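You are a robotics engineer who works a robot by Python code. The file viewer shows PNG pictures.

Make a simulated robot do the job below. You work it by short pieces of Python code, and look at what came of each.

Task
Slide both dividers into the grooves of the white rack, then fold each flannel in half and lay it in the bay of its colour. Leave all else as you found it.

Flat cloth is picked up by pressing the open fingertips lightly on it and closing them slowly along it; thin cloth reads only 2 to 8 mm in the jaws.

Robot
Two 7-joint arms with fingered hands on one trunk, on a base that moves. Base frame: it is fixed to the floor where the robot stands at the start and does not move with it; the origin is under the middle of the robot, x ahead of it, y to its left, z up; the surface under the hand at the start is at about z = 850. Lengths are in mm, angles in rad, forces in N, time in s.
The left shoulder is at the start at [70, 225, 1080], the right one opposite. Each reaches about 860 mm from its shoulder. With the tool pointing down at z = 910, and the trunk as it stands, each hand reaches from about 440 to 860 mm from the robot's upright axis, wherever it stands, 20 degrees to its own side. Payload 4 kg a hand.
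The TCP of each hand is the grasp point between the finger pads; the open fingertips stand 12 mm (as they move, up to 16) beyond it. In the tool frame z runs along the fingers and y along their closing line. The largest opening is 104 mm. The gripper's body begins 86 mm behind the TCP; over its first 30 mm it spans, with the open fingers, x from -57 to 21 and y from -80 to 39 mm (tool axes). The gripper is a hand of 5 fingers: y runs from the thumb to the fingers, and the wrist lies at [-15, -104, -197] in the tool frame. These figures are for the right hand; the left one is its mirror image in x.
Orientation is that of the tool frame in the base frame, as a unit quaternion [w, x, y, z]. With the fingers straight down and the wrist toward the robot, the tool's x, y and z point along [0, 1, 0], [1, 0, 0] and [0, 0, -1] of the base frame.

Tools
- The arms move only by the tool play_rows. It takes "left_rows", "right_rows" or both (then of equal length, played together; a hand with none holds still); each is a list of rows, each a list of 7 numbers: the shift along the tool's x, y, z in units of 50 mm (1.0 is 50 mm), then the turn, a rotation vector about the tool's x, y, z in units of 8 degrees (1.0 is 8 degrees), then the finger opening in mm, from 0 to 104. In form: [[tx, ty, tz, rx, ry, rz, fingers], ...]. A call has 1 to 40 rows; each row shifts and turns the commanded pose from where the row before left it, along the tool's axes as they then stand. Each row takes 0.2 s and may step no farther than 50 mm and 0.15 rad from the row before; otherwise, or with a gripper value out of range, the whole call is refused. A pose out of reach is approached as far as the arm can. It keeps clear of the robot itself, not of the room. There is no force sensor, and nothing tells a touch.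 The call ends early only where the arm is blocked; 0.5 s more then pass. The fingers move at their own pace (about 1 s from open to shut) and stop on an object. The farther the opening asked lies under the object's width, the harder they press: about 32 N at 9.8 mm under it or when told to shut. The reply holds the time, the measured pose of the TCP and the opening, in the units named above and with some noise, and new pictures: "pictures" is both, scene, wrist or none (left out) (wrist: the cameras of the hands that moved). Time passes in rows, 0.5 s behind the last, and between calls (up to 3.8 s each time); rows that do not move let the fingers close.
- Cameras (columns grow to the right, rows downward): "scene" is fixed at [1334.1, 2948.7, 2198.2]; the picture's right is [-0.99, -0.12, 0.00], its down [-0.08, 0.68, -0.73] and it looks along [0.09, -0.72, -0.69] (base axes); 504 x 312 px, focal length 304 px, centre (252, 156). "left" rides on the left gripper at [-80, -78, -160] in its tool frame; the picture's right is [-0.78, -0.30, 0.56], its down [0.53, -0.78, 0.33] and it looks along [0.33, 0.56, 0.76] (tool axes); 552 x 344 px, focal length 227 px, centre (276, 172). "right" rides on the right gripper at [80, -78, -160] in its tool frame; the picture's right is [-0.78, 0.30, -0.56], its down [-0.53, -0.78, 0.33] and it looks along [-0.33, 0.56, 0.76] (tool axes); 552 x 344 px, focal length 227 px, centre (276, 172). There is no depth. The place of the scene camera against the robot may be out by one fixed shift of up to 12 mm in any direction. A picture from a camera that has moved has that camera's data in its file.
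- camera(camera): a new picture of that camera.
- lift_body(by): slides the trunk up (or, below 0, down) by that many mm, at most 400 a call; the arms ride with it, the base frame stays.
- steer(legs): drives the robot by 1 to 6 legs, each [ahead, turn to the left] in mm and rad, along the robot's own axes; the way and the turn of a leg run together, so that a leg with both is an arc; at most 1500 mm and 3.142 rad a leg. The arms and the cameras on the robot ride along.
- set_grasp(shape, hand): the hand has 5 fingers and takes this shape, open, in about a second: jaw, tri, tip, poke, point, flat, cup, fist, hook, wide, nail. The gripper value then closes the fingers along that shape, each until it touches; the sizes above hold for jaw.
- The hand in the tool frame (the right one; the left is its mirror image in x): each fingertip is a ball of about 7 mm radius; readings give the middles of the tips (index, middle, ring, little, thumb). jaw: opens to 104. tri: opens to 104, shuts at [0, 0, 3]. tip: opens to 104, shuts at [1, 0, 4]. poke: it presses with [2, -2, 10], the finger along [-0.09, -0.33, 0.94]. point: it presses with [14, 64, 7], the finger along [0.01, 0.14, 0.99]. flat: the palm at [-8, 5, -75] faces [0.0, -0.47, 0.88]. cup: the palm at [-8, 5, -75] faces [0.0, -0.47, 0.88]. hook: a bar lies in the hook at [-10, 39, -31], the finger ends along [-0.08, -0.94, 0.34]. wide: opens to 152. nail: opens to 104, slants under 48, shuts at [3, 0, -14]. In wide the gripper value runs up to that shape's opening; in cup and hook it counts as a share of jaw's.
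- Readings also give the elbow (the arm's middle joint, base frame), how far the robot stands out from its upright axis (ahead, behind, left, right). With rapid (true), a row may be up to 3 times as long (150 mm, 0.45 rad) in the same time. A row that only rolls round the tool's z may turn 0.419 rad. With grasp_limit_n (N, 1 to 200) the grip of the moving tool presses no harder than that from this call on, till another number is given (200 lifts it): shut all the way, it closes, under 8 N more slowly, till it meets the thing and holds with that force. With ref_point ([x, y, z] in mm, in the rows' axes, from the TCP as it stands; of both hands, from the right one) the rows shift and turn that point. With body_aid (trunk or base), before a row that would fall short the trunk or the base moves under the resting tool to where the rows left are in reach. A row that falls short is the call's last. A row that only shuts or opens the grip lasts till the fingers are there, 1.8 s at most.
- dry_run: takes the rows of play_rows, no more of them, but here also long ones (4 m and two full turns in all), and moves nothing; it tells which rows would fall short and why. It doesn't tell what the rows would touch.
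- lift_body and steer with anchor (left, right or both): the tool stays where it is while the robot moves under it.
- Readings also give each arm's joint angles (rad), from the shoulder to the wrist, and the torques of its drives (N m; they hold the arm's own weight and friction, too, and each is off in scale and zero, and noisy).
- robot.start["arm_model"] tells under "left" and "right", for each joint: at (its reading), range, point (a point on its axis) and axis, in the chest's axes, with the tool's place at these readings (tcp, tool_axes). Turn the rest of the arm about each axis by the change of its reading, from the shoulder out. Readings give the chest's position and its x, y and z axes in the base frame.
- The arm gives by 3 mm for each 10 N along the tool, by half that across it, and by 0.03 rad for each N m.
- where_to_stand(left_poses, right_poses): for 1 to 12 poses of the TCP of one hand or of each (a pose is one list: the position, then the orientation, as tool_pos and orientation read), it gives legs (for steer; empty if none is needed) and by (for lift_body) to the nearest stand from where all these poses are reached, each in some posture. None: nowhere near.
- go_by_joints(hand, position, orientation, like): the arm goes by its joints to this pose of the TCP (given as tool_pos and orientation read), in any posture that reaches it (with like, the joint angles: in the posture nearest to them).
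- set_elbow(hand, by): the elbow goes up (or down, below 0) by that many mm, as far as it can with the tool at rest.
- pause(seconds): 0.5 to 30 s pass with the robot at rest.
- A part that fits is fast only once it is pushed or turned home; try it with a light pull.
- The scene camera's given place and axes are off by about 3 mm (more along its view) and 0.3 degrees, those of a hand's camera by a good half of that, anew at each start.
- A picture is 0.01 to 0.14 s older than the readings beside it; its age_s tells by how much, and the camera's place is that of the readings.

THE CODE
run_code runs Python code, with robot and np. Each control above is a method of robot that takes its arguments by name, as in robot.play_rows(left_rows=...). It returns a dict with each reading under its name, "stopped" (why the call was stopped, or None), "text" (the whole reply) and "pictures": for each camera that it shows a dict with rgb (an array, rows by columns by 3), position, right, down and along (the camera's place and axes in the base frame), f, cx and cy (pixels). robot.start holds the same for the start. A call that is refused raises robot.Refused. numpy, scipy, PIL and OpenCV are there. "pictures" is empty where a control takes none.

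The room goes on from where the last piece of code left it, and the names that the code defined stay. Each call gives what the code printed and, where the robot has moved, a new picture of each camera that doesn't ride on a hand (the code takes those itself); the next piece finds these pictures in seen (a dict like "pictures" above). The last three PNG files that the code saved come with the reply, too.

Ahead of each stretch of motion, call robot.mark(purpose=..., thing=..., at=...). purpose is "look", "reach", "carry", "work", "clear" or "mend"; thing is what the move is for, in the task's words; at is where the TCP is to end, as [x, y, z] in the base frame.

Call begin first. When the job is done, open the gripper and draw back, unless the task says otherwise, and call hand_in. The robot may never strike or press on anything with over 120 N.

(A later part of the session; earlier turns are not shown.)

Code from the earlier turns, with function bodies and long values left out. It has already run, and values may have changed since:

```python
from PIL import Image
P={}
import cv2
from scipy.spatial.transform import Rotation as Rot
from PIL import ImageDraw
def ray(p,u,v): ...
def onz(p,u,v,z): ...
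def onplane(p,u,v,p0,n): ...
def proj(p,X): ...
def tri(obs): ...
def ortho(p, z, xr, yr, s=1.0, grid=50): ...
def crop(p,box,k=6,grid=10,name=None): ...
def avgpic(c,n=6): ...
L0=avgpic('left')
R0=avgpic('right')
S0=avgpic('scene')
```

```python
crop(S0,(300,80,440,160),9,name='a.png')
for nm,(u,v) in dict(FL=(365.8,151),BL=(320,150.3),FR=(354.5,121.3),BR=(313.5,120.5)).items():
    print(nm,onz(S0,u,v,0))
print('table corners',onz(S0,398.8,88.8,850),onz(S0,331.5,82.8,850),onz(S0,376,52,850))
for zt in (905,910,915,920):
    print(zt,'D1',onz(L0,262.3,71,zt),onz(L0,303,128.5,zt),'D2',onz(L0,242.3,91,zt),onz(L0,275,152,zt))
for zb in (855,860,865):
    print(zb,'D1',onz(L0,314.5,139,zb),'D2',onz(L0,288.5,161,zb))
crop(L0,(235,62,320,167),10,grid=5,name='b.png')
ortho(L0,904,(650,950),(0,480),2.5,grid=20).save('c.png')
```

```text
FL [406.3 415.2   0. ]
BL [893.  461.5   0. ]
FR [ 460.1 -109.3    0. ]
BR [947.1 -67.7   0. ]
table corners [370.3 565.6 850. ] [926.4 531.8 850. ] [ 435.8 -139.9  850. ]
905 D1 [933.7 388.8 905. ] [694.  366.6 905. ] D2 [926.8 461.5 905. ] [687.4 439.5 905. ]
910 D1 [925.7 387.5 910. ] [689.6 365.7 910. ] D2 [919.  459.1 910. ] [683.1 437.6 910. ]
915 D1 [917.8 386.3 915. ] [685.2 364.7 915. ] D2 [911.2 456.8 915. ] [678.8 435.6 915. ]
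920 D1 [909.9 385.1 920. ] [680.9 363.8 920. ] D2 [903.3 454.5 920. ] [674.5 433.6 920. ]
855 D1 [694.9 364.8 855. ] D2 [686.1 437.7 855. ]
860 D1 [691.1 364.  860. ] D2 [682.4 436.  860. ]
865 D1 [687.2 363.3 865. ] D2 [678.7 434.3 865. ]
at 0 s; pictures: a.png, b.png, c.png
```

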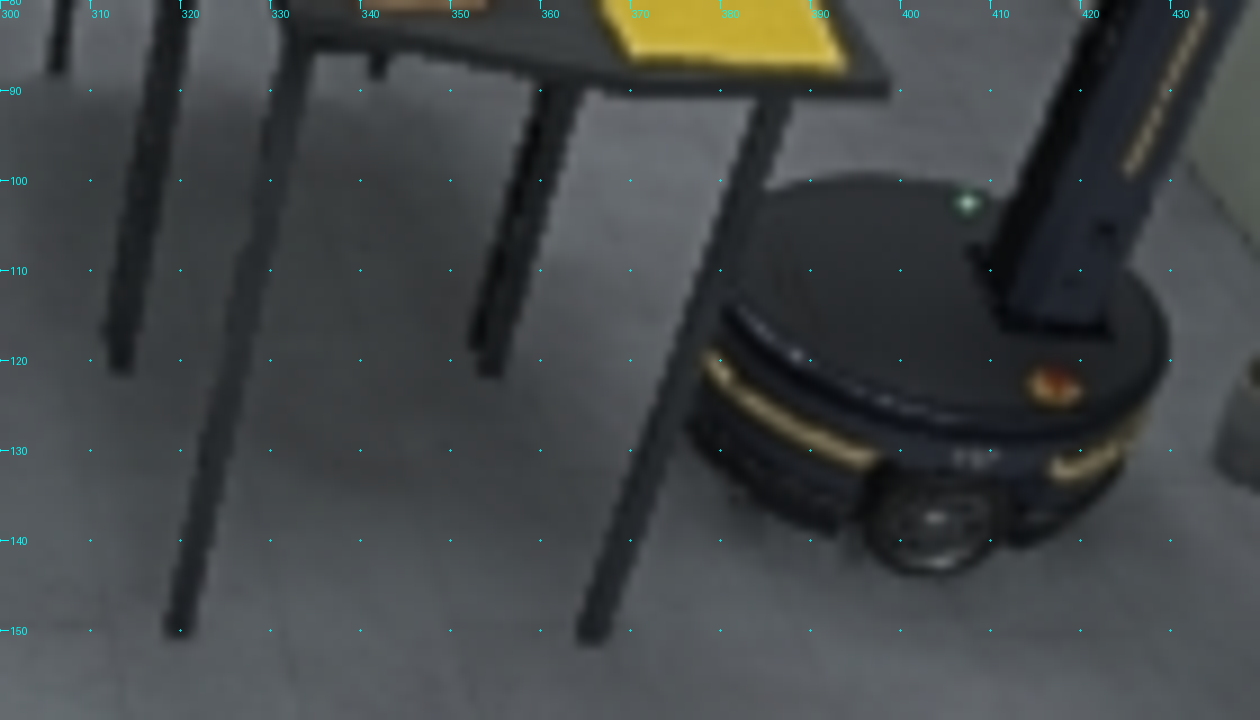

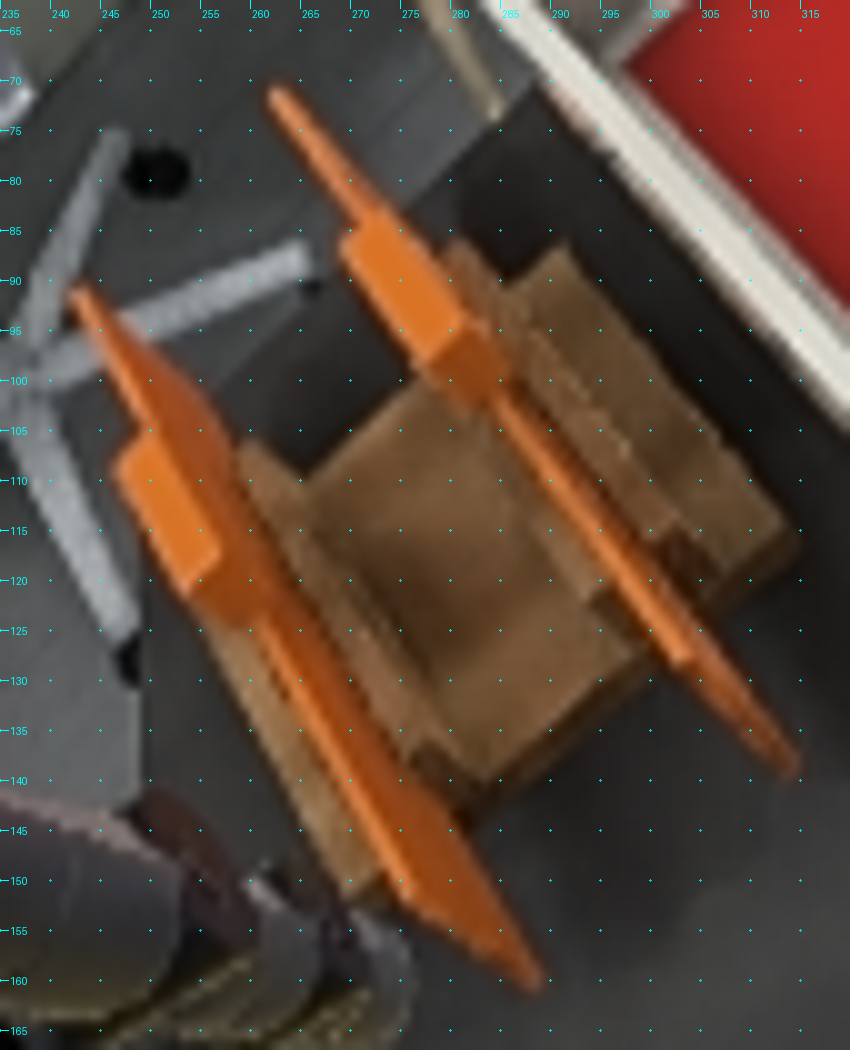

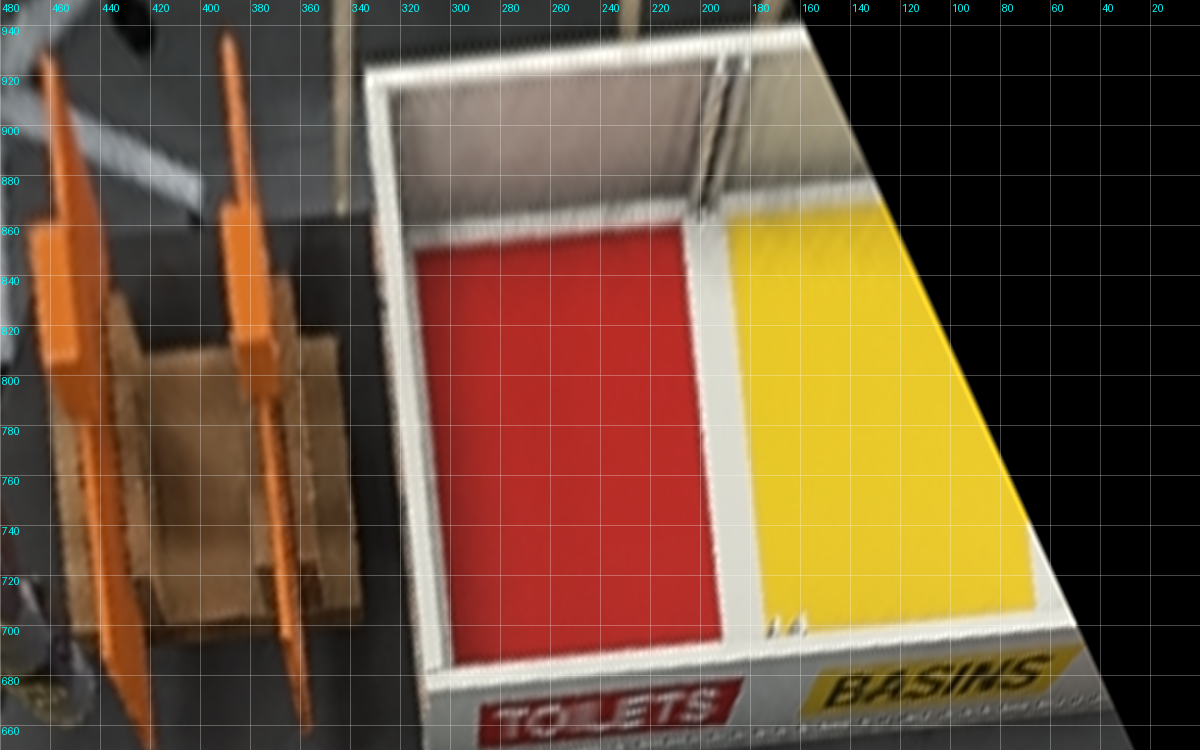

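```python
from scipy.optimize import least_squares
AM=robot.start['arm_model']
def fk(hand,q):
    m=AM[hand]; Rm=np.eye(3); t=np.zeros(3); pts=[]
    for i in range(7):
        a=np.array(m['axis'][i]); a/=np.linalg.norm(a); p=np.array(m['point'][i])
        pts.append(Rm@p+t)
        Ri=Rot.from_rotvec(a*(q[i]-m['at'][i])).as_matrix()
        t=Rm@(p-Ri@p)+t; Rm=Rm@Ri
    return Rm@np.array(m['tcp'])+t, Rm@np.array(m['tool_axes']).T, pts
def Rz(a): return Rot.from_rotvec([0,0,a]).as_matrix()
def toolR(yaw,ty=0,tx=0):
    # yaw (deg): heading of the tool's y; then turns about tool y, tool x (deg)
    R0_=np.array([[0,1,0],[1,0,0],[0,0,-1.]]).T
    return Rz(np.radians(yaw))@R0_@Rot.from_euler('Y',ty,degrees=True).as_matrix()@Rot.from_euler('X',tx,degrees=True).as_matrix()
def ik(hand,pos,Rm,base=(0,0,0),cz=1080,q0=None):
    Rb=Rz(base[2]); p=Rb.T@(np.array(pos,float)-[base[0],base[1],cz]); Rt=Rb.T@Rm
    rg=np.array(AM[hand]['range']); mid=rg.mean(1); half=(rg[:,1]-rg[:,0])/2
    q0=np.array(AM[hand]['at']) if q0 is None else np.array(q0)
    def f(q):
        x,Rr,_=fk(hand,q)
        return np.r_[(x-p)/1.0,Rot.from_matrix(Rr@Rt.T).as_rotvec()*200,((q-mid)/half)**4*0.8]
    s=least_squares(f,np.clip(q0,rg[:,0]+.02,rg[:,1]-.02),bounds=(rg[:,0],rg[:,1]),max_nfev=60)
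    e=np.linalg.norm(s.fun[:6]); mg=np.min(np.minimum(s.x-rg[:,0],rg[:,1]-s.x))
    return s.x,e,mg
def quat(Rm):
    x,y,z,w=Rot.from_matrix(Rm).as_quat(); return [w,x,y,z]
np.set_printoptions(precision=2,suppress=True,linewidth=200)
T=[('left',(802,375,925),toolR(-84)),('left',(795,446,925),toolR(-84)),('left',(795,446,1000),toolR(-84)),('left',(812,175,990),toolR(-84)),('left',(827,33,990),toolR(-84)),('left',(827,33,920),toolR(-84)),
   ('left',(513,540,865),toolR(-90)),('left',(513,360,865),toolR(-90)),('left',(540,305,865),toolR(-84)),('left',(540,120,865),toolR(-84)),
   ('right',(565,-115,865),toolR(96)),('right',(565,65,865),toolR(96)),('right',(804,246,875),toolR(96)),('left',(834,-38,875),toolR(-84)),('left',(819,104,875),toolR(-84))]
for base in [(200,170,0.0),(200,170,-0.15),(200,170,0.1)]:
  for cz in (1080,1200):
    print(base,cz,'leg dist',np.hypot(406-base[0],415-base[1]),np.hypot(460-base[0],-109-base[1]))
    for h,p,Rm in T:
        q,e,mg=ik(h,p,Rm,base,cz); print('  ',h,p,q,round(e,1),round(mg,2))
print(robot.where_to_stand(left_poses=[list(p)+quat(Rm) for h,p,Rm in T[:6]])['text'])
```

```text
(200, 170, 0.0) 1080 leg dist 320.09529830973776 381.36727704405894
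   left (802, 375, 925) [ 1.4   0.71 -1.13  1.24  1.87 -1.47 -0.96] 0.0 0.54
   left (795, 446, 925) [ 1.46  0.84 -1.23  1.18  1.98 -1.5  -1.11] 0.0 0.51
   left (795, 446, 1000) [ 1.65  0.81 -1.3   1.12  2.06 -1.59 -1.06] 0.0 0.42
   left (812, 175, 990) [ 1.61  0.3  -1.27  1.09  1.86 -1.36 -0.67] 0.0 0.65
   left (827, 33, 990) [ 1.68 -0.16 -1.31  0.56  1.86 -1.31 -0.76] 0.0 0.24
   left (827, 33, 920) [ 1.55 -0.12 -1.33  0.66  1.79 -1.22 -0.75] 0.0 0.29
   left (513, 540, 865) [-0.55  1.24  0.7   2.08  1.99 -1.6  -1.2 ] 0.0 0.41
   left (513, 360, 865) [ 0.55  1.25 -0.52  2.41  1.78 -1.26 -0.6 ] 0.0 0.11
   left (540, 305, 865) [ 0.88  1.08 -0.87  2.38  1.6  -1.22 -0.3 ] 0.0 0.13
   left (540, 120, 865) [ 1.35  0.49 -1.42  2.21  1.29 -1.09  0.26] 0.0 0.3
   right (565, -115, 865) [ 0.83  1.42 -0.82  2.08  2.06 -1.32 -1.12] 0.0 0.44
   right (565, 65, 865) [ 1.19  0.96 -1.19  2.22  1.74 -1.17 -0.51] 0.0 0.3
   right (804, 246, 875) [ 1.43  0.07 -1.28  0.9   1.8  -1.29 -0.93] 0.0 0.48
   left (834, -38, 875) [ 1.55 -0.4  -1.57  0.25  2.06 -1.09 -0.93] 10.7 0.0
   left (819, 104, 875) [ 1.41  0.13 -1.27  0.98  1.69 -1.2  -0.71] 0.0 0.53
(200, 170, 0.0) 1200 leg dist 320.09529830973776 381.36727704405894
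   left (802, 375, 925) [ 1.17  0.7  -1.1   1.21  1.78 -1.32 -1.08] 0.0 0.69
   left (795, 446, 925) [ 1.19  0.81 -1.14  1.16  1.88 -1.36 -1.23] 0.0 0.65
   left (795, 446, 1000) [ 1.34  0.83 -1.16  1.19  1.92 -1.46 -1.14] 0.0 0.55
   left (812, 175, 990) [ 1.36  0.32 -1.21  1.16  1.68 -1.25 -0.73] 0.0 0.72
   left (827, 33, 990) [ 1.47 -0.11 -1.34  0.68  1.75 -1.16 -0.78] 0.0 0.29
   left (827, 33, 920) [ 1.35 -0.14 -1.34  0.61  1.71 -1.08 -0.87] 0.0 0.26
   left (513, 540, 865) [-0.52  1.15  0.36  1.98  1.8  -1.4  -1.4 ] 0.0 0.53
   left (513, 360, 865) [ 0.4   1.24 -0.8   2.29  1.53 -1.   -0.78] 0.0 0.22
   left (540, 305, 865) [ 0.48  1.01 -0.84  2.27  1.31 -1.1  -0.5 ] 0.0 0.24
   left (540, 120, 865) [ 0.83  0.47 -1.29  2.11  0.95 -1.16  0.01] 0.0 0.4
   right (565, -115, 865) [ 0.5   1.32 -0.82  1.98  1.87 -1.14 -1.28] 0.0 0.53
   right (565, 65, 865) [ 0.87  0.92 -1.22  2.11  1.49 -1.05 -0.66] 0.0 0.4
   right (804, 246, 875) [ 1.23  0.02 -1.28  0.77  1.7  -1.18 -1.09] 0.0 0.43
   left (834, -38, 875) [ 1.34 -0.4  -1.57  0.23  1.98 -0.92 -1.05] 19.5 0.0
   left (819, 104, 875) [ 1.21  0.09 -1.26  0.87  1.6  -1.08 -0.86] 0.0 0.49
(200, 170, -0.15) 1080 leg dist 320.09529830973776 381.36727704405894
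   left (802, 375, 925) [ 1.3   0.96 -1.01  1.4   1.87 -1.47 -0.9 ] 0.0 0.54
   left (795, 446, 925) [ 1.29  1.08 -1.    1.34  1.93 -1.53 -1.05] 0.0 0.48
   left (795, 446, 1000) [ 1.55  1.06 -1.16  1.28  2.02 -1.62 -0.99] 0.0 0.39
   left (812, 175, 990) [ 1.53  0.54 -1.15  1.3   1.77 -1.4  -0.55] 0.0 0.61
   left (827, 33, 990) [ 1.63  0.15 -1.27  0.92  1.76 -1.29 -0.56] 0.0 0.55
   left (827, 33, 920) [ 1.49  0.17 -1.27  0.99  1.68 -1.21 -0.57] 0.0 0.57
   left (513, 540, 865) [-0.76  0.99  1.06  2.13  1.96 -1.76 -1.19] 0.0 0.25
   left (513, 360, 865) [-0.34  1.27  0.4   2.5   1.8  -1.29 -0.63] 0.0 0.01
   left (540, 305, 865) [ 0.54  1.32 -0.54  2.49  1.63 -1.13 -0.31] 0.0 0.02
   left (540, 120, 865) [ 1.2   0.64 -1.26  2.34  1.21 -1.22  0.32] 0.0 0.18
   right (565, -115, 865) [ 1.11  1.16 -1.07  1.97  2.   -1.39 -1.08] 0.0 0.54
   right (565, 65, 865) [ 1.23  0.74 -1.24  2.09  1.74 -1.22 -0.56] 0.0 0.43
   right (804, 246, 875) [ 1.49 -0.24 -1.35  0.51  1.9  -1.33 -1.14] 0.0 0.16
   left (834, -38, 875) [ 1.48 -0.09 -1.32  0.63  1.7  -1.13 -0.7 ] 0.0 0.32
   left (819, 104, 875) [ 1.34  0.38 -1.17  1.22  1.6  -1.23 -0.58] 0.0 0.78
(200, 170, -0.15) 1200 leg dist 320.09529830973776 381.36727704405894
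   left (802, 375, 925) [ 0.95  0.9  -0.82  1.38  1.7  -1.37 -1.02] 0.0 0.64
   left (795, 446, 925) [ 1.    1.05 -0.95  1.32  1.87 -1.35 -1.19] 0.0 0.65
   left (795, 446, 1000) [ 1.2   1.08 -1.02  1.35  1.93 -1.45 -1.1 ] 0.0 0.56
   left (812, 175, 990) [ 1.25  0.55 -1.07  1.36  1.59 -1.29 -0.62] 0.0 0.72
   left (827, 33, 990) [ 1.39  0.17 -1.23  0.99  1.6  -1.17 -0.59] 0.0 0.57
   left (827, 33, 920) [ 1.28  0.16 -1.25  0.95  1.56 -1.09 -0.67] 0.0 0.56
   left (513, 540, 865) [ 1.15  1.88 -1.74  2.03  2.21 -0.94 -1.7 ] 0.0 0.48
   left (513, 360, 865) [ 0.23  1.54 -0.8   2.38  1.61 -0.69 -0.81] 0.0 0.14
   left (540, 305, 865) [ 0.34  1.27 -0.8   2.37  1.31 -0.87 -0.43] 0.0 0.15
   left (540, 120, 865) [ 0.69  0.61 -1.15  2.23  0.88 -1.2   0.05] 0.0 0.29
   right (565, -115, 865) [ 0.85  1.11 -1.11  1.88  1.83 -1.22 -1.25] 0.0 0.64
   right (565, 65, 865) [ 0.97  0.72 -1.31  1.99  1.52 -1.1  -0.72] 0.0 0.52
   right (804, 246, 875) [ 1.32 -0.4  -1.32  0.16  1.84 -1.25 -1.43] 0.6 0.0
   left (834, -38, 875) [ 1.3  -0.17 -1.31  0.43  1.68 -0.99 -0.9 ] 0.0 0.23
   left (819, 104, 875) [ 1.14  0.34 -1.18  1.12  1.51 -1.08 -0.72] 0.0 0.74
(200, 170, 0.1) 1080 leg dist 320.09529830973776 381.36727704405894
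   left (802, 375, 925) [ 1.45  0.54 -1.18  1.1   1.88 -1.47 -1.01] 0.0 0.53
   left (795, 446, 925) [ 1.51  0.66 -1.3   1.05  2.01 -1.5  -1.16] 0.0 0.51
   left (795, 446, 1000) [ 1.68  0.63 -1.37  0.98  2.09 -1.59 -1.13] 0.0 0.42
   left (812, 175, 990) [ 1.63  0.12 -1.27  0.92  1.88 -1.38 -0.76] 0.0 0.52
   left (827, 33, 990) [ 1.76 -0.4  -1.56  0.23  2.19 -1.31 -0.95] 5.8 0.0
   left (827, 33, 920) [ 1.63 -0.4  -1.52  0.25  2.08 -1.24 -0.99] 0.8 0.0
   left (513, 540, 865) [-0.16  1.48  0.16  2.03  2.1  -1.4  -1.27] 0.0 0.48
   left (513, 360, 865) [ 0.86  1.13 -0.84  2.33  1.77 -1.28 -0.6 ] 0.0 0.18
   left (540, 305, 865) [ 0.99  0.93 -0.98  2.3   1.59 -1.25 -0.33] 0.0 0.21
   left (540, 120, 865) [ 1.36  0.37 -1.44  2.13  1.32 -1.08  0.19] 0.0 0.38
   right (565, -115, 865) [ 1.11  1.64 -1.19  2.13  2.15 -1.21 -1.21] 0.0 0.38
   right (565, 65, 865) [ 1.04  1.1  -1.04  2.3   1.72 -1.18 -0.48] 0.0 0.22
   right (804, 246, 875) [ 1.4   0.25 -1.25  1.07  1.76 -1.28 -0.84] 0.0 0.65
   left (834, -38, 875) [ 1.54 -0.4  -1.57  0.43  2.02 -0.98 -0.87] 30.7 0.0
   left (819, 104, 875) [ 1.46 -0.05 -1.32  0.78  1.77 -1.2  -0.82] 0.0 0.35
(200, 170, 0.1) 1200 leg dist 320.09529830973776 381.36727704405894
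   left (802, 375, 925) [ 1.24  0.53 -1.18  1.08  1.8  -1.33 -1.14] 0.0 0.68
   left (795, 446, 925) [ 1.25  0.63 -1.19  1.03  1.87 -1.39 -1.28] 0.0 0.62
   left (795, 446, 1000) [ 1.39  0.65 -1.21  1.06  1.92 -1.47 -1.19] 0.0 0.54
   left (812, 175, 990) [ 1.4   0.15 -1.27  0.99  1.73 -1.24 -0.81] 0.0 0.55
   left (827, 33, 990) [ 1.53 -0.4  -1.43  0.25  1.94 -1.2  -1.02] 0.2 0.0
   left (827, 33, 920) [ 1.42 -0.4  -1.56  0.24  2.04 -1.08 -1.09] 3.6 0.0
   left (513, 540, 865) [-0.05  1.32 -0.21  1.93  1.88 -1.27 -1.41] 0.0 0.58
   left (513, 360, 865) [ 0.48  1.05 -0.82  2.23  1.49 -1.17 -0.79] 0.0 0.29
   left (540, 305, 865) [ 0.58  0.86 -0.91  2.2   1.3  -1.19 -0.53] 0.0 0.32
   left (540, 120, 865) [ 0.95  0.38 -1.41  2.03  1.02 -1.09 -0.  ] 0.0 0.48
   right (565, -115, 865) [ 0.09  1.51 -0.51  2.04  1.99 -0.99 -1.36] 0.0 0.48
   right (565, 65, 865) [ 0.76  1.06 -1.13  2.19  1.47 -1.   -0.64] 0.0 0.32
   right (804, 246, 875) [ 1.18  0.21 -1.22  0.97  1.63 -1.17 -0.99] 0.0 0.61
   left (834, -38, 875) [ 1.32 -0.4  -1.57  0.4   1.91 -0.83 -0.97] 39.5 0.0
   left (819, 104, 875) [ 1.26 -0.11 -1.33  0.64  1.7  -1.08 -0.99] 0.0 0.29
legs: [[0.0, 0.321], [237.2, 0.0], [0.0, -0.845]]
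by: 0.0
at 0 s; pictures: scene
```

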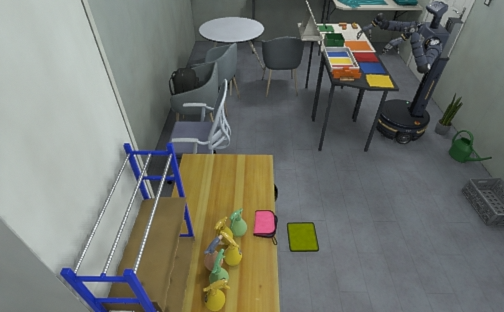

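```python
robot.mark(purpose='reach',thing='dividers',at=[696,475,1082])
a=np.arctan2(140-2,185); d=np.hypot(185,138)
r=robot.steer(legs=[[0,a],[d,0],[0,-a-0.1]])
print(r['text'])
L1=avgpic('left',3);R1=avgpic('right',3)
print(L1['position'],R1['position'])
Image.fromarray(L1['rgb']).resize((1104,688),Image.BICUBIC).save('a.png')
Image.fromarray(R1['rgb']).resize((1104,688),Image.BICUBIC).save('b.png')
```

```text
clock: 5.7
left_tool_pos: [697.5, 474.2, 1082.3]
left_orientation: [0.0, 0.741, 0.672, 0.0]
left_grip_width: 103.9
left_shape: jaw
left_fingertips: [[-6.9, 58.5, 3.3], [11.2, 58.9, 4.0], [28.3, 59.3, 0.0], [43.2, 56.8, -19.4], [-0.1, -59.0, 1.7]]
left_joint angles: [1.134, 1.061, -0.253, 1.918, 1.22, -1.976, 0.466]
left_joint torques: [10.7, 4.63, 4.98, 0.38, -0.49, 0.63, -0.04]
left_elbow: [464.1, 627.6, 1030.2]
right_tool_pos: [780.5, -2.0, 1006.6]
right_orientation: [0.0, 0.741, 0.671, 0.0]
right_grip_width: 103.4
right_shape: jaw
right_fingertips: [[6.5, 57.8, 2.7], [-11.0, 59.0, 4.6], [-27.9, 59.0, 0.0], [-43.3, 56.8, -18.9], [0.3, -58.7, 1.7]]
right_joint angles: [1.445, 0.405, -1.005, 1.641, 0.876, -1.772, 0.958]
right_joint torques: [15.41, 1.87, 6.14, 1.08, -0.23, 0.29, 0.21]
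right_elbow: [530.4, -238.3, 1051.6]
trunk travel left (down, up): [-575.0, 365.0]
robot x, y, heading: [185.2, 140.2, -0.099]
stands out: [681.0, 270.0, 589.0, 417.0]
chest position: [187.1, 138.7, 1079.1]
chest axes: [[0.9952, -0.0981, -0.0003], [0.0981, 0.9952, 0.0003], [0.0002, -0.0003, 1.0]]
[ 612.7  403.  1242.3] [ 712.8   84.2 1167.3]
at 6 s; pictures: scene, a.png, b.png
```

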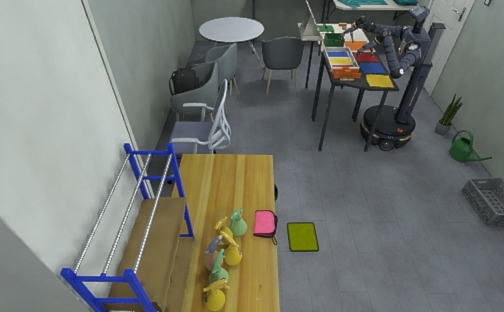

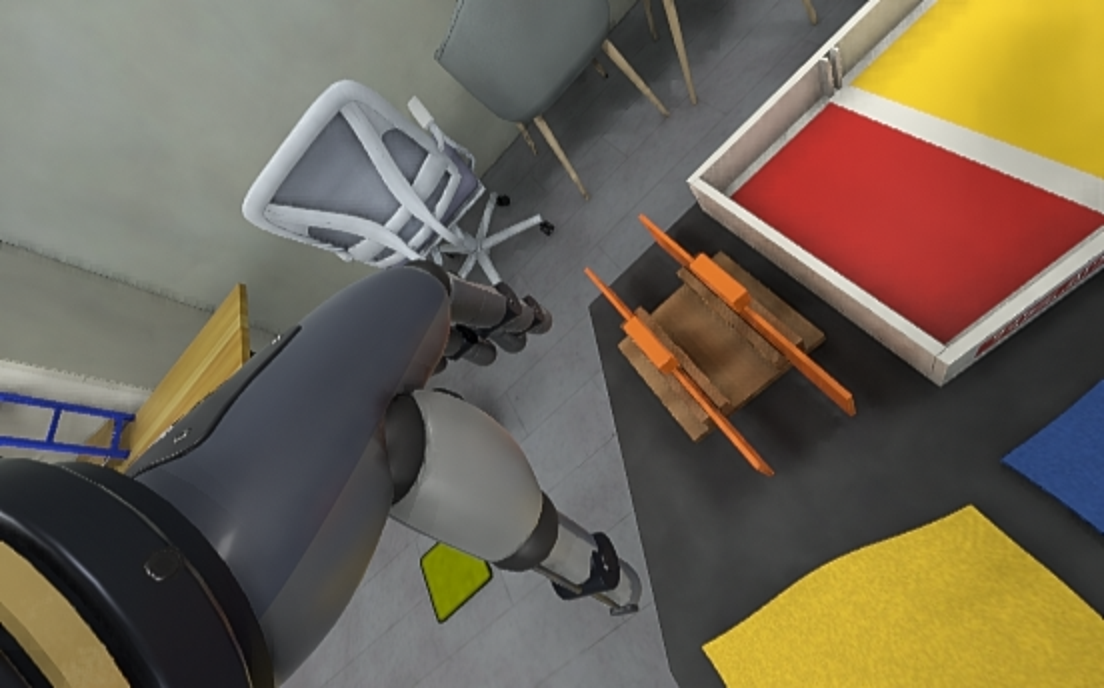

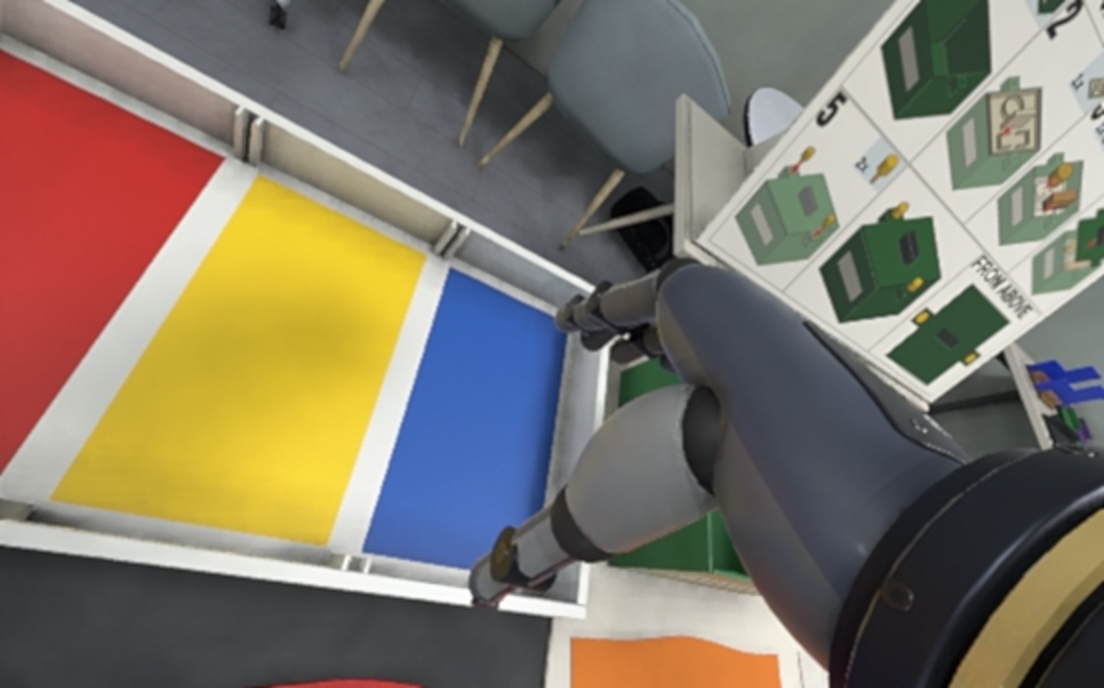

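```python
crop(L1,(285,100,435,245),8,grid=5,name='a.png')
crop(R1,(100,35,250,145),8,grid=5,name='b.png')
crop(R1,(150,255,300,315),8,grid=5,name='c.png')
```

```text
at 6 s; pictures: a.png, b.png, c.png
```

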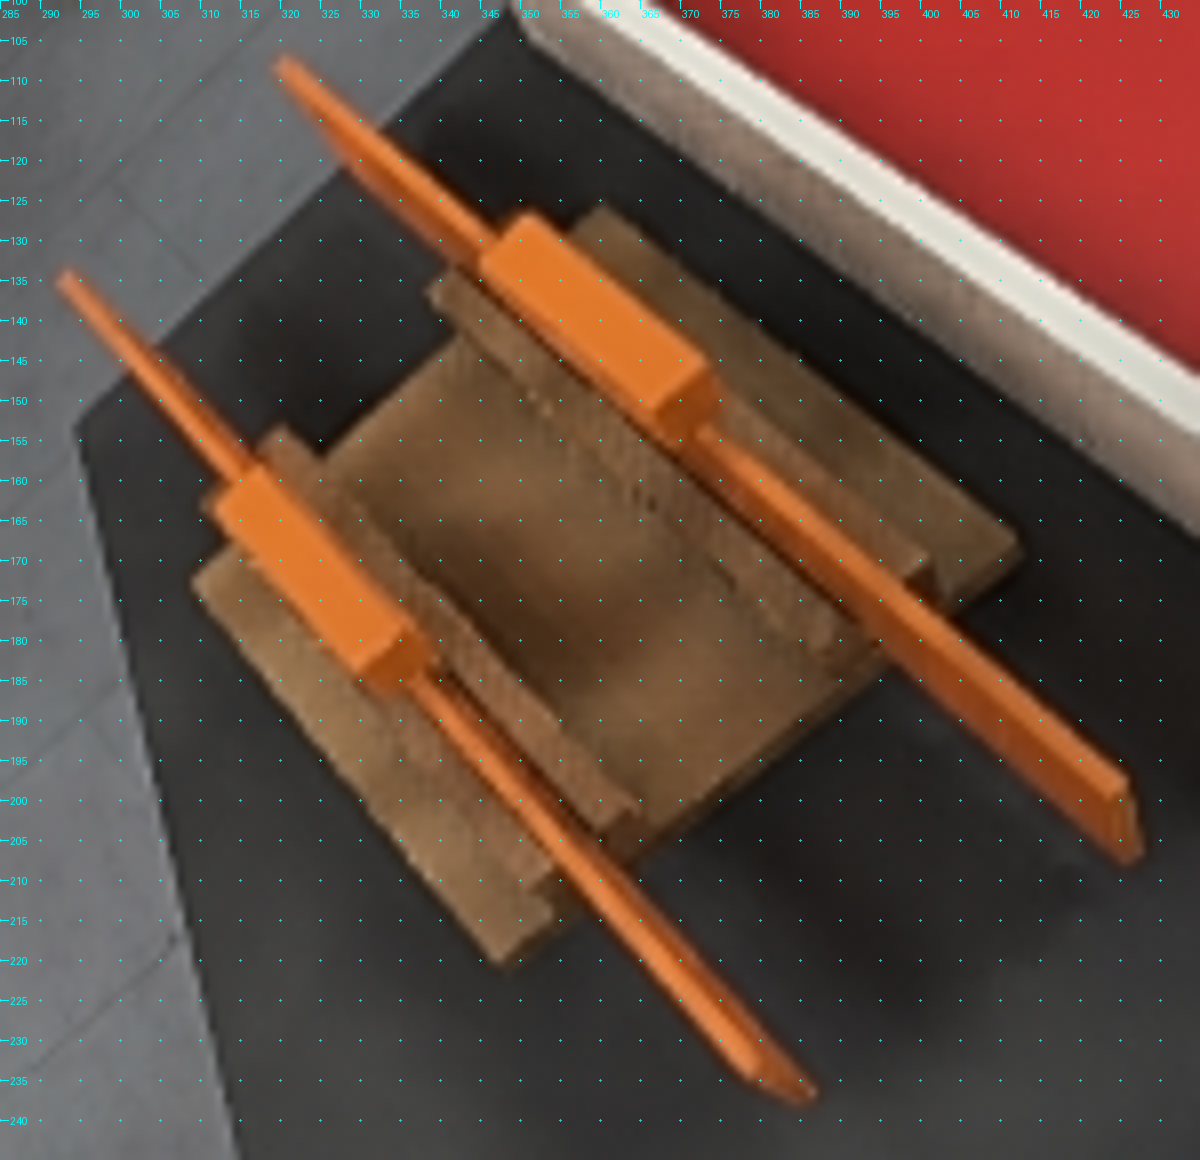

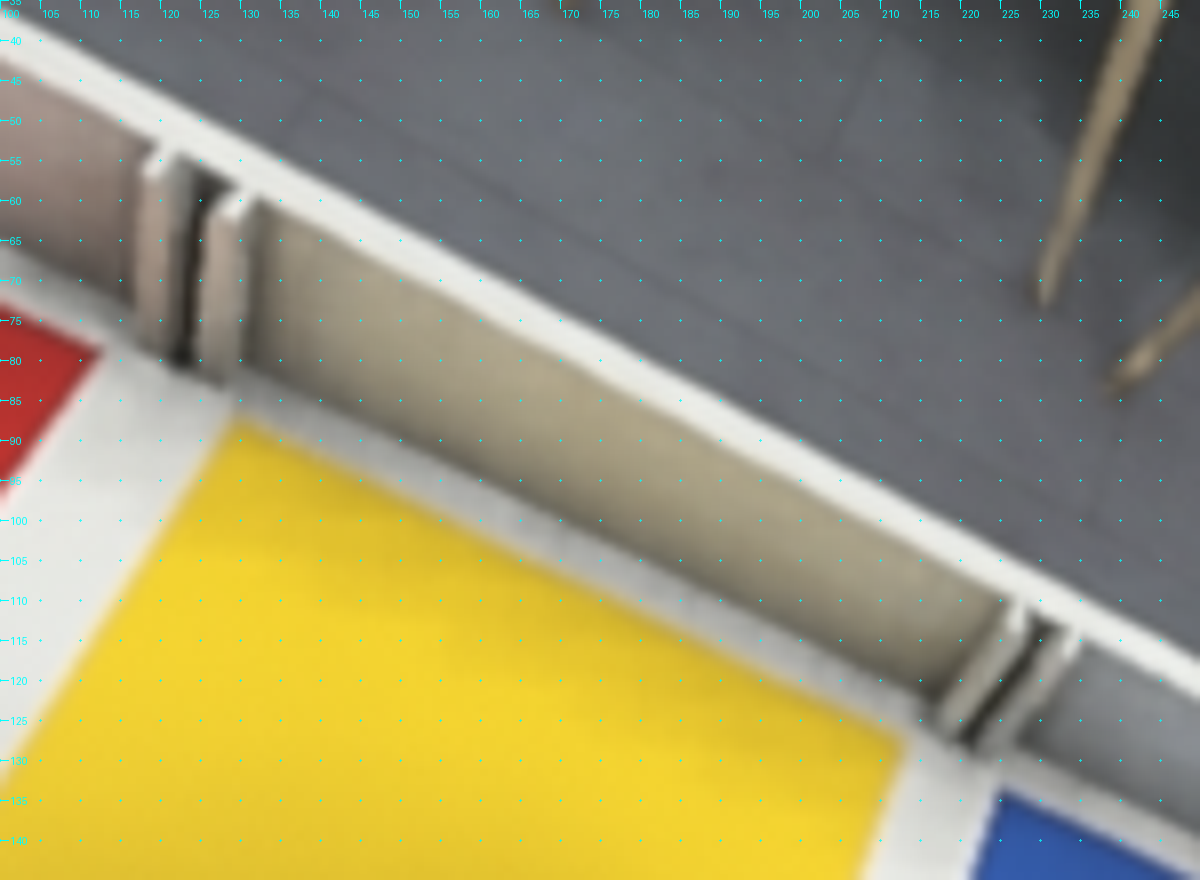

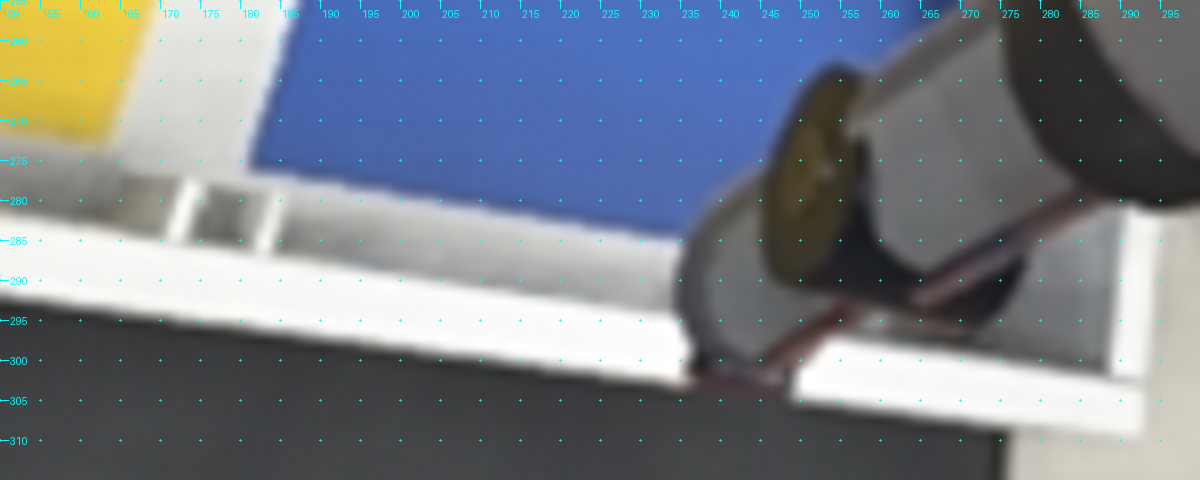

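```python
np.set_printoptions(precision=1,suppress=True,linewidth=200)
pts={
'D1 top far':[(L0,262.3,71),(L1,320,107.6)],
'D1 top near':[(L0,303.2,128.3),(L1,424.8,198.6)],
'D1 bot near':[(L0,314.3,139),(L1,427,207.3)],
'D2 top far':[(L0,242.4,90.8),(L1,292.7,134.5)],
'D2 top near':[(L0,275.6,151.6),(L1,379.3,234.3)],
'D2 bot near':[(L0,288.5,161),(L1,386.3,237.4)],
'T1 far L':[(L0,268.9,86.3),(L1,344.7,132)],
'T1 far R':[(L0,273.2,82.2),(L1,351,126.2)],
'T1 near L':[(L0,277.2,98.5),(L1,366.3,151.8)],
'T1 near R':[(L0,281.8,94),(L1,373.3,145.3)],
'T2 far L':[(L0,246,108.8),(L1,311.3,163.7)],
'T2 near L':[(L0,253,121.8),(L1,329.3,184.3)],
'T2 near R':[(L0,257.2,117),(L1,336,178.2)],
'red far R':[(L0,335.7,31.3),(R1,113.2,78.7)],
'yel far L':[(L0,343,24.7),(R1,129.5,86.8)],
'yel far R':[(R0,226,44.2),(R1,213.5,127.2)],
'blue far L':[(R0,235.2,51.5),(R1,225,133.2)],
'rack FR top':[(R0,278.3,172.5),(R1,293,309.5)],
}
for k,o in pts.items(): print(k,*tri(o))
ortho(R1,904,(660,990),(-140,280),3,grid=20).save('a.png')
ortho(L1,904,(660,990),(100,500),3,grid=20).save('b.png')
crop(L1,(335,10,552,200),5,grid=10,name='c.png')
```

```text
D1 top far [915.4 386.7 916. ] [array([-0.1,  0.4]), array([ 0.2, -0.5])]
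D1 top near [685.2 364.3 915.1] [array([-0. ,  0.1]), array([ 0.1, -0.1])]
D1 bot near [684.7 363.9 868.1] [array([-0.2,  0.4]), array([ 0.3, -0.5])]
D2 top far [907.6 456.3 917. ] [array([-0.2,  0.4]), array([ 0.2, -0.5])]
D2 top near [677.3 434.1 916.4] [array([-0.2,  0.2]), array([ 0.3, -0.4])]
D2 bot near [678.5 434.1 865.2] [array([ 0., -0.]), array([-0. ,  0.1])]
T1 far L [824.7 383.8 935. ] [array([-0.1,  0.3]), array([ 0.2, -0.5])]
T1 far R [826.1 371.2 934.8] [array([-0.1,  0.4]), array([ 0.2, -0.5])]
T1 near L [774.8 379.4 935.2] [array([-0.2,  0.4]), array([ 0.3, -0.6])]
T1 near R [776.6 366.7 935.1] [array([-0.2,  0.5]), array([ 0.3, -0.7])]
T2 far L [815.8 454.3 935.9] [array([-0.1,  0.2]), array([ 0.2, -0.3])]
T2 near L [768.  449.4 934.2] [array([-0.1,  0.1]), array([ 0.1, -0.1])]
T2 near R [768.7 435.6 936.3] [array([-0.1,  0.2]), array([ 0.2, -0.3])]
red far R [921.8 195.8 860.9] [array([-0.3, -0.1]), array([0.2, 0.7])]
yel far L [922.5 175.7 861.6] [array([-0.6, -0.1]), array([0.3, 1. ])]
yel far R [936.9  56.9 860.8] [array([0.1, 0. ]), array([-0.1, -0. ])]
blue far L [938.8  36.5 860.1] [array([-0.1,  0. ]), array([ 0.1, -0. ])]
rack FR top [ 722.9 -123.3  903. ] [array([-0.3,  0. ]), array([ 0.3, -0.1])]
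at 6 s; pictures: a.png, b.png, c.png
```

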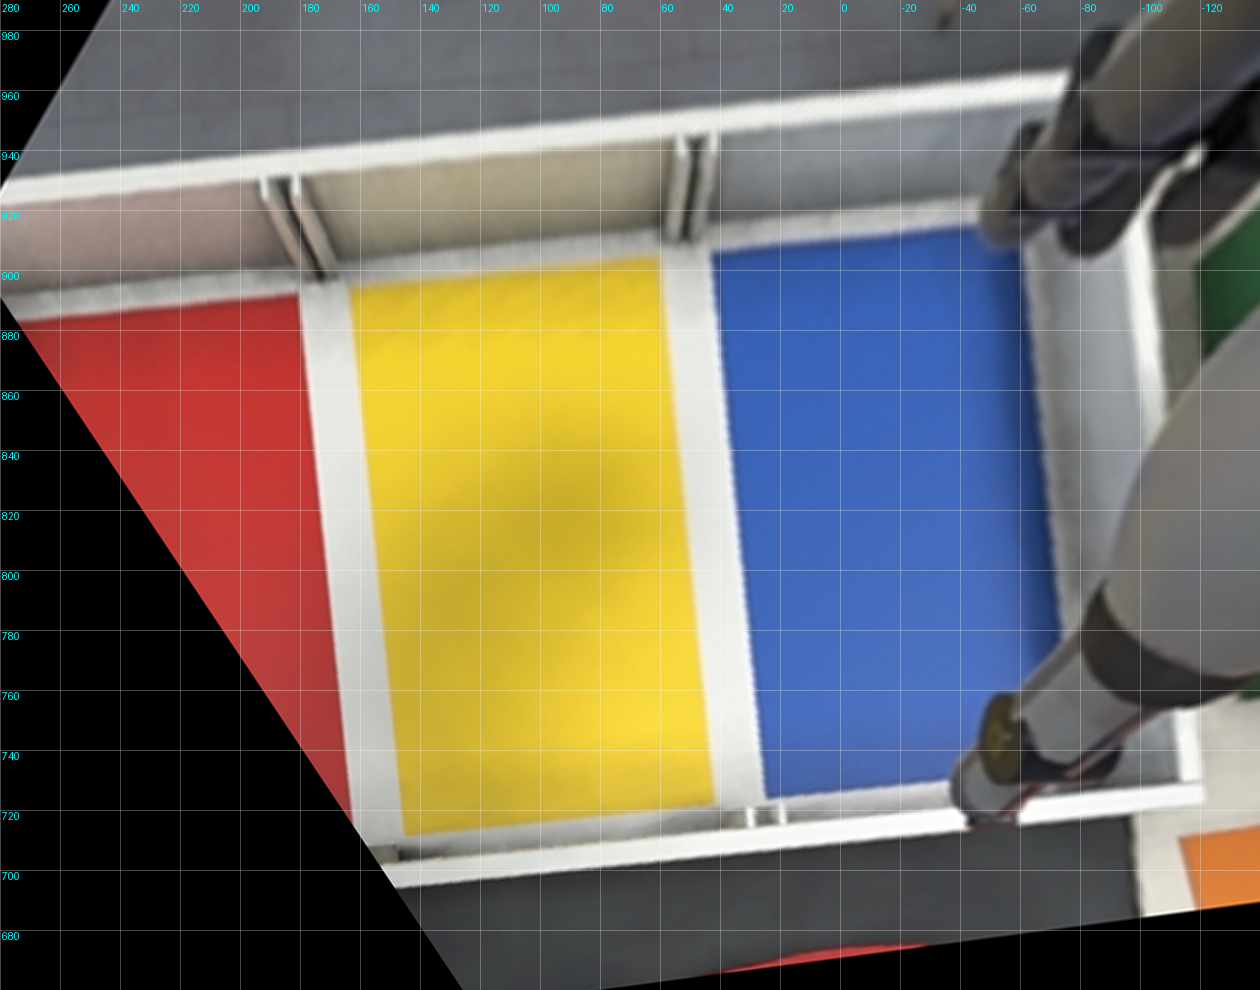

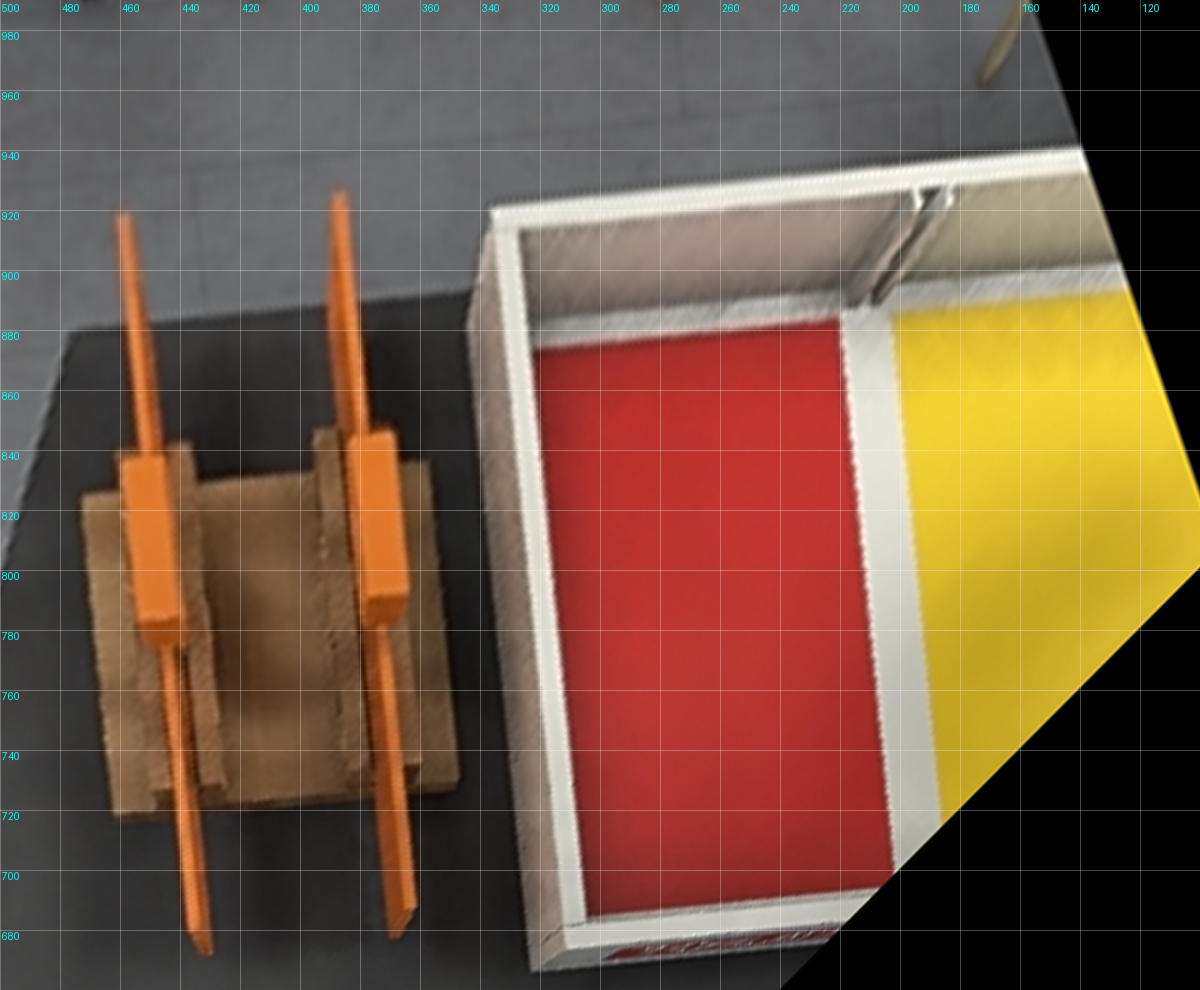

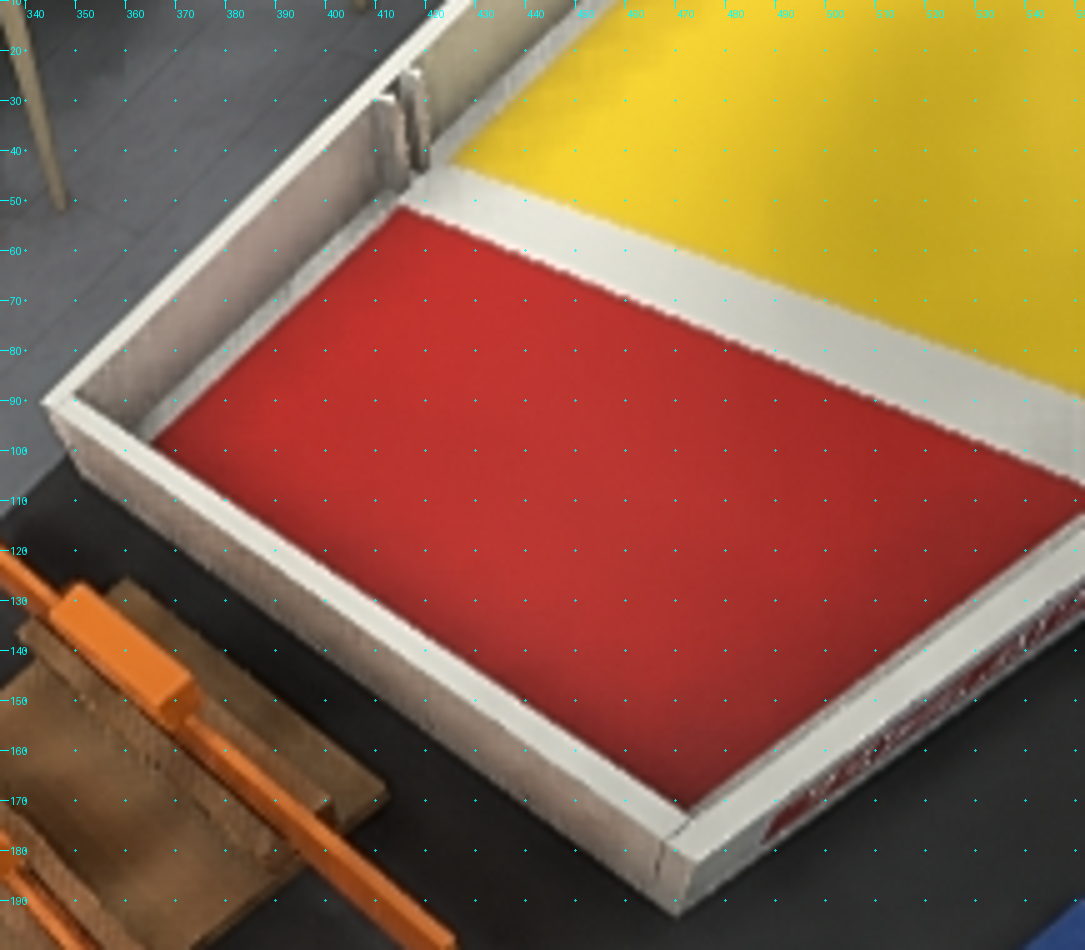

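```python
from scipy.spatial.transform import Slerp
from scipy.interpolate import PchipInterpolator
ST={'r':r}
def q2R(q): return Rot.from_quat([q[1],q[2],q[3],q[0]]).as_matrix()
def meas(hand,r=None):
    r=r or ST['r']; return np.array(r[hand+'_tool_pos'],float), q2R(r[hand+'_orientation'])
CMD={h:[*meas(h),104.0] for h in ('left','right')}
def ypr(Rm):
    R0_=np.array([[0,1,0],[1,0,0],[0,0,-1.]]).T
    e=Rot.from_matrix(Rm@R0_.T).as_euler('ZXY',degrees=True)
    return np.array([e[0],e[1],e[2]])
def path(hand,wps,smooth=True):
    # wps: list of (pos,R,grip,nrows); None keeps the value. -> list of poses
    p,Rm,g=CMD[hand]; ts=[0];ps=[p];Rs=[Rm];gs=[g]
    for w in wps:
        ps.append(ps[-1] if w[0] is None else np.array(w[0],float)); Rs.append(Rs[-1] if w[1] is None else w[1]); gs.append(gs[-1] if w[2] is None else w[2]); ts.append(ts[-1]+w[3])
    tt=np.arange(1,ts[-1]+1)
    if smooth and len(ts)>2: PP=PchipInterpolator(ts,np.array(ps))(tt)
    else: PP=np.stack([np.interp(tt,ts,np.array(ps)[:,i]) for i in range(3)],1)
    RR=Slerp(ts,Rot.from_matrix(np.array(Rs)))(tt).as_matrix()
    GG=np.interp(tt,ts,gs)
    return list(zip(PP,RR,GG))
def torows(hand,poses):
    p,Rm,g=CMD[hand]; rows=[]
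    for p2,R2,g2 in poses:
        t=Rm.T@(p2-p)/50; rv=np.degrees(Rot.from_matrix(Rm.T@R2).as_rotvec())/8
        rows.append([float(x) for x in (*t,*rv,g2)]); p,Rm=p2,R2
    return rows
def show(r,hands=('left','right')):
    print('t',r['clock'],'stopped',r['stopped'])
    for h in hands:
        p,Rm=meas(h,r); print(h,p,ypr(Rm),'grip',r[h+'_grip_width'],'err',p-CMD[h][0],'q',r[h+'_joint angles'],'tq',r[h+'_joint torques'],'elbow',r[h+'_elbow'])
def go(left=None,right=None,dry=False,pictures='none',smooth=True,poses=False,**kw):
    PS={}
    if left is not None: PS['left']=left if poses else path('left',left,smooth)
    if right is not None: PS['right']=right if poses else path('right',right,smooth)
    n=max(len(v) for v in PS.values())
    for h in PS: PS[h]=PS[h]+[PS[h][-1]]*(n-len(PS[h]))
    args={h+'_rows':torows(h,PS[h]) for h in PS}
    if dry:
        rr=robot.dry_run(**args); print(rr['text']); return rr
    rr=robot.play_rows(**args,pictures=pictures,**kw); ST['r']=rr
    for h in PS: CMD[h]=list(PS[h][-1])
    show(rr,list(PS))
    if rr['stopped'] or 'short' in rr['text']: print(rr['text'])
    return rr
def resync(h):
    CMD[h][0],CMD[h][1]=meas(h)
TH=5.6
U=np.array([np.cos(np.radians(TH)),np.sin(np.radians(TH)),0]);V=np.array([-U[1],U[0],0]);Z=np.array([0,0,1.])
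RD=toolR(TH-90)
D1=np.array([800.4,375.4,0]);D2=np.array([792.4,445.2,0])
go(left=[(D1+Z*975,RD,50,11)],right=[((640,-130,1010),toolR(60),None,11)],dry=True)
```

```text
every row is in reach
left fingertips at the last pose, as now bent (base frame): [[800.0, 317.0, 972.0], [817.0, 318.0, 971.0], [834.0, 319.0, 975.0], [849.0, 323.0, 994.0], [794.0, 434.0, 973.0]]
right fingertips at the last pose, as now bent (base frame): [[664.0, -77.0, 1008.0], [679.0, -85.0, 1007.0], [694.0, -93.0, 1011.0], [706.0, -102.0, 1030.0], [610.0, -181.0, 1009.0]]
at 6 s; pictures: scene
```

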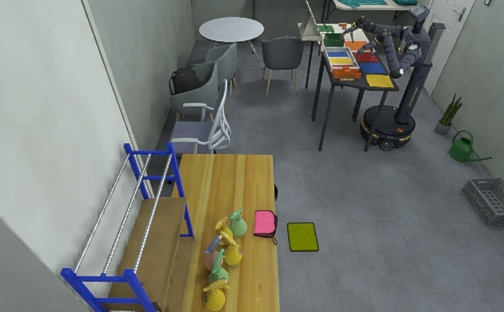

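```python
robot.mark(purpose='reach',thing='first divider',at=list(D1+Z*965))
r=robot.set_grasp(shape='tri',hand='left'); print(r['left_fingertips'])
r=go(left=[(D1+Z*965,RD,46,12)],right=[((640,-130,1010),toolR(60),None,12)])
print(r['left_fingertips'])
L2=avgpic('left',3);R2=avgpic('right',3)
Image.fromarray(L2['rgb']).resize((1104,688),Image.BICUBIC).save('a.png')
Image.fromarray(R2['rgb']).resize((1104,688),Image.BICUBIC).save('b.png')
```

```text
[[-8.0, 58.3, 3.4], [8.9, 58.5, 4.0], [24.5, -7.5, -52.7], [37.1, -8.7, -56.3], [0.4, -59.5, 2.3]]
t 9.5 stopped None
left [799.3 375.7 964. ] [-84.5  -0.1  -0.1] grip 45.2 err [-1.1  0.3 -1. ] q [1.199, 0.705, -0.536, 1.225, 1.566, -1.829, -0.937] tq [16.41, 3.49, 5.55, 3.71, 0.3, 0.48, -0.01] elbow [543.9, 537.9, 998.7]
right [ 641.2 -131.1 1010.3] [60.1 -0.2 -0.1] grip 103.7 err [ 1.2 -1.1  0.3] q [1.18, 0.948, -0.613, 1.876, 1.724, -1.616, -0.272] tq [11.01, 4.49, 5.16, 0.38, 0.47, 0.45, 0.22] elbow [400.6, -370.5, 1015.4]
[[-9.0, 29.9, 4.3], [8.9, 28.9, 4.1], [25.1, -7.2, -55.3], [36.4, -8.4, -62.1], [0.5, -29.6, 4.3]]
at 10 s; pictures: scene, a.png, b.png
```

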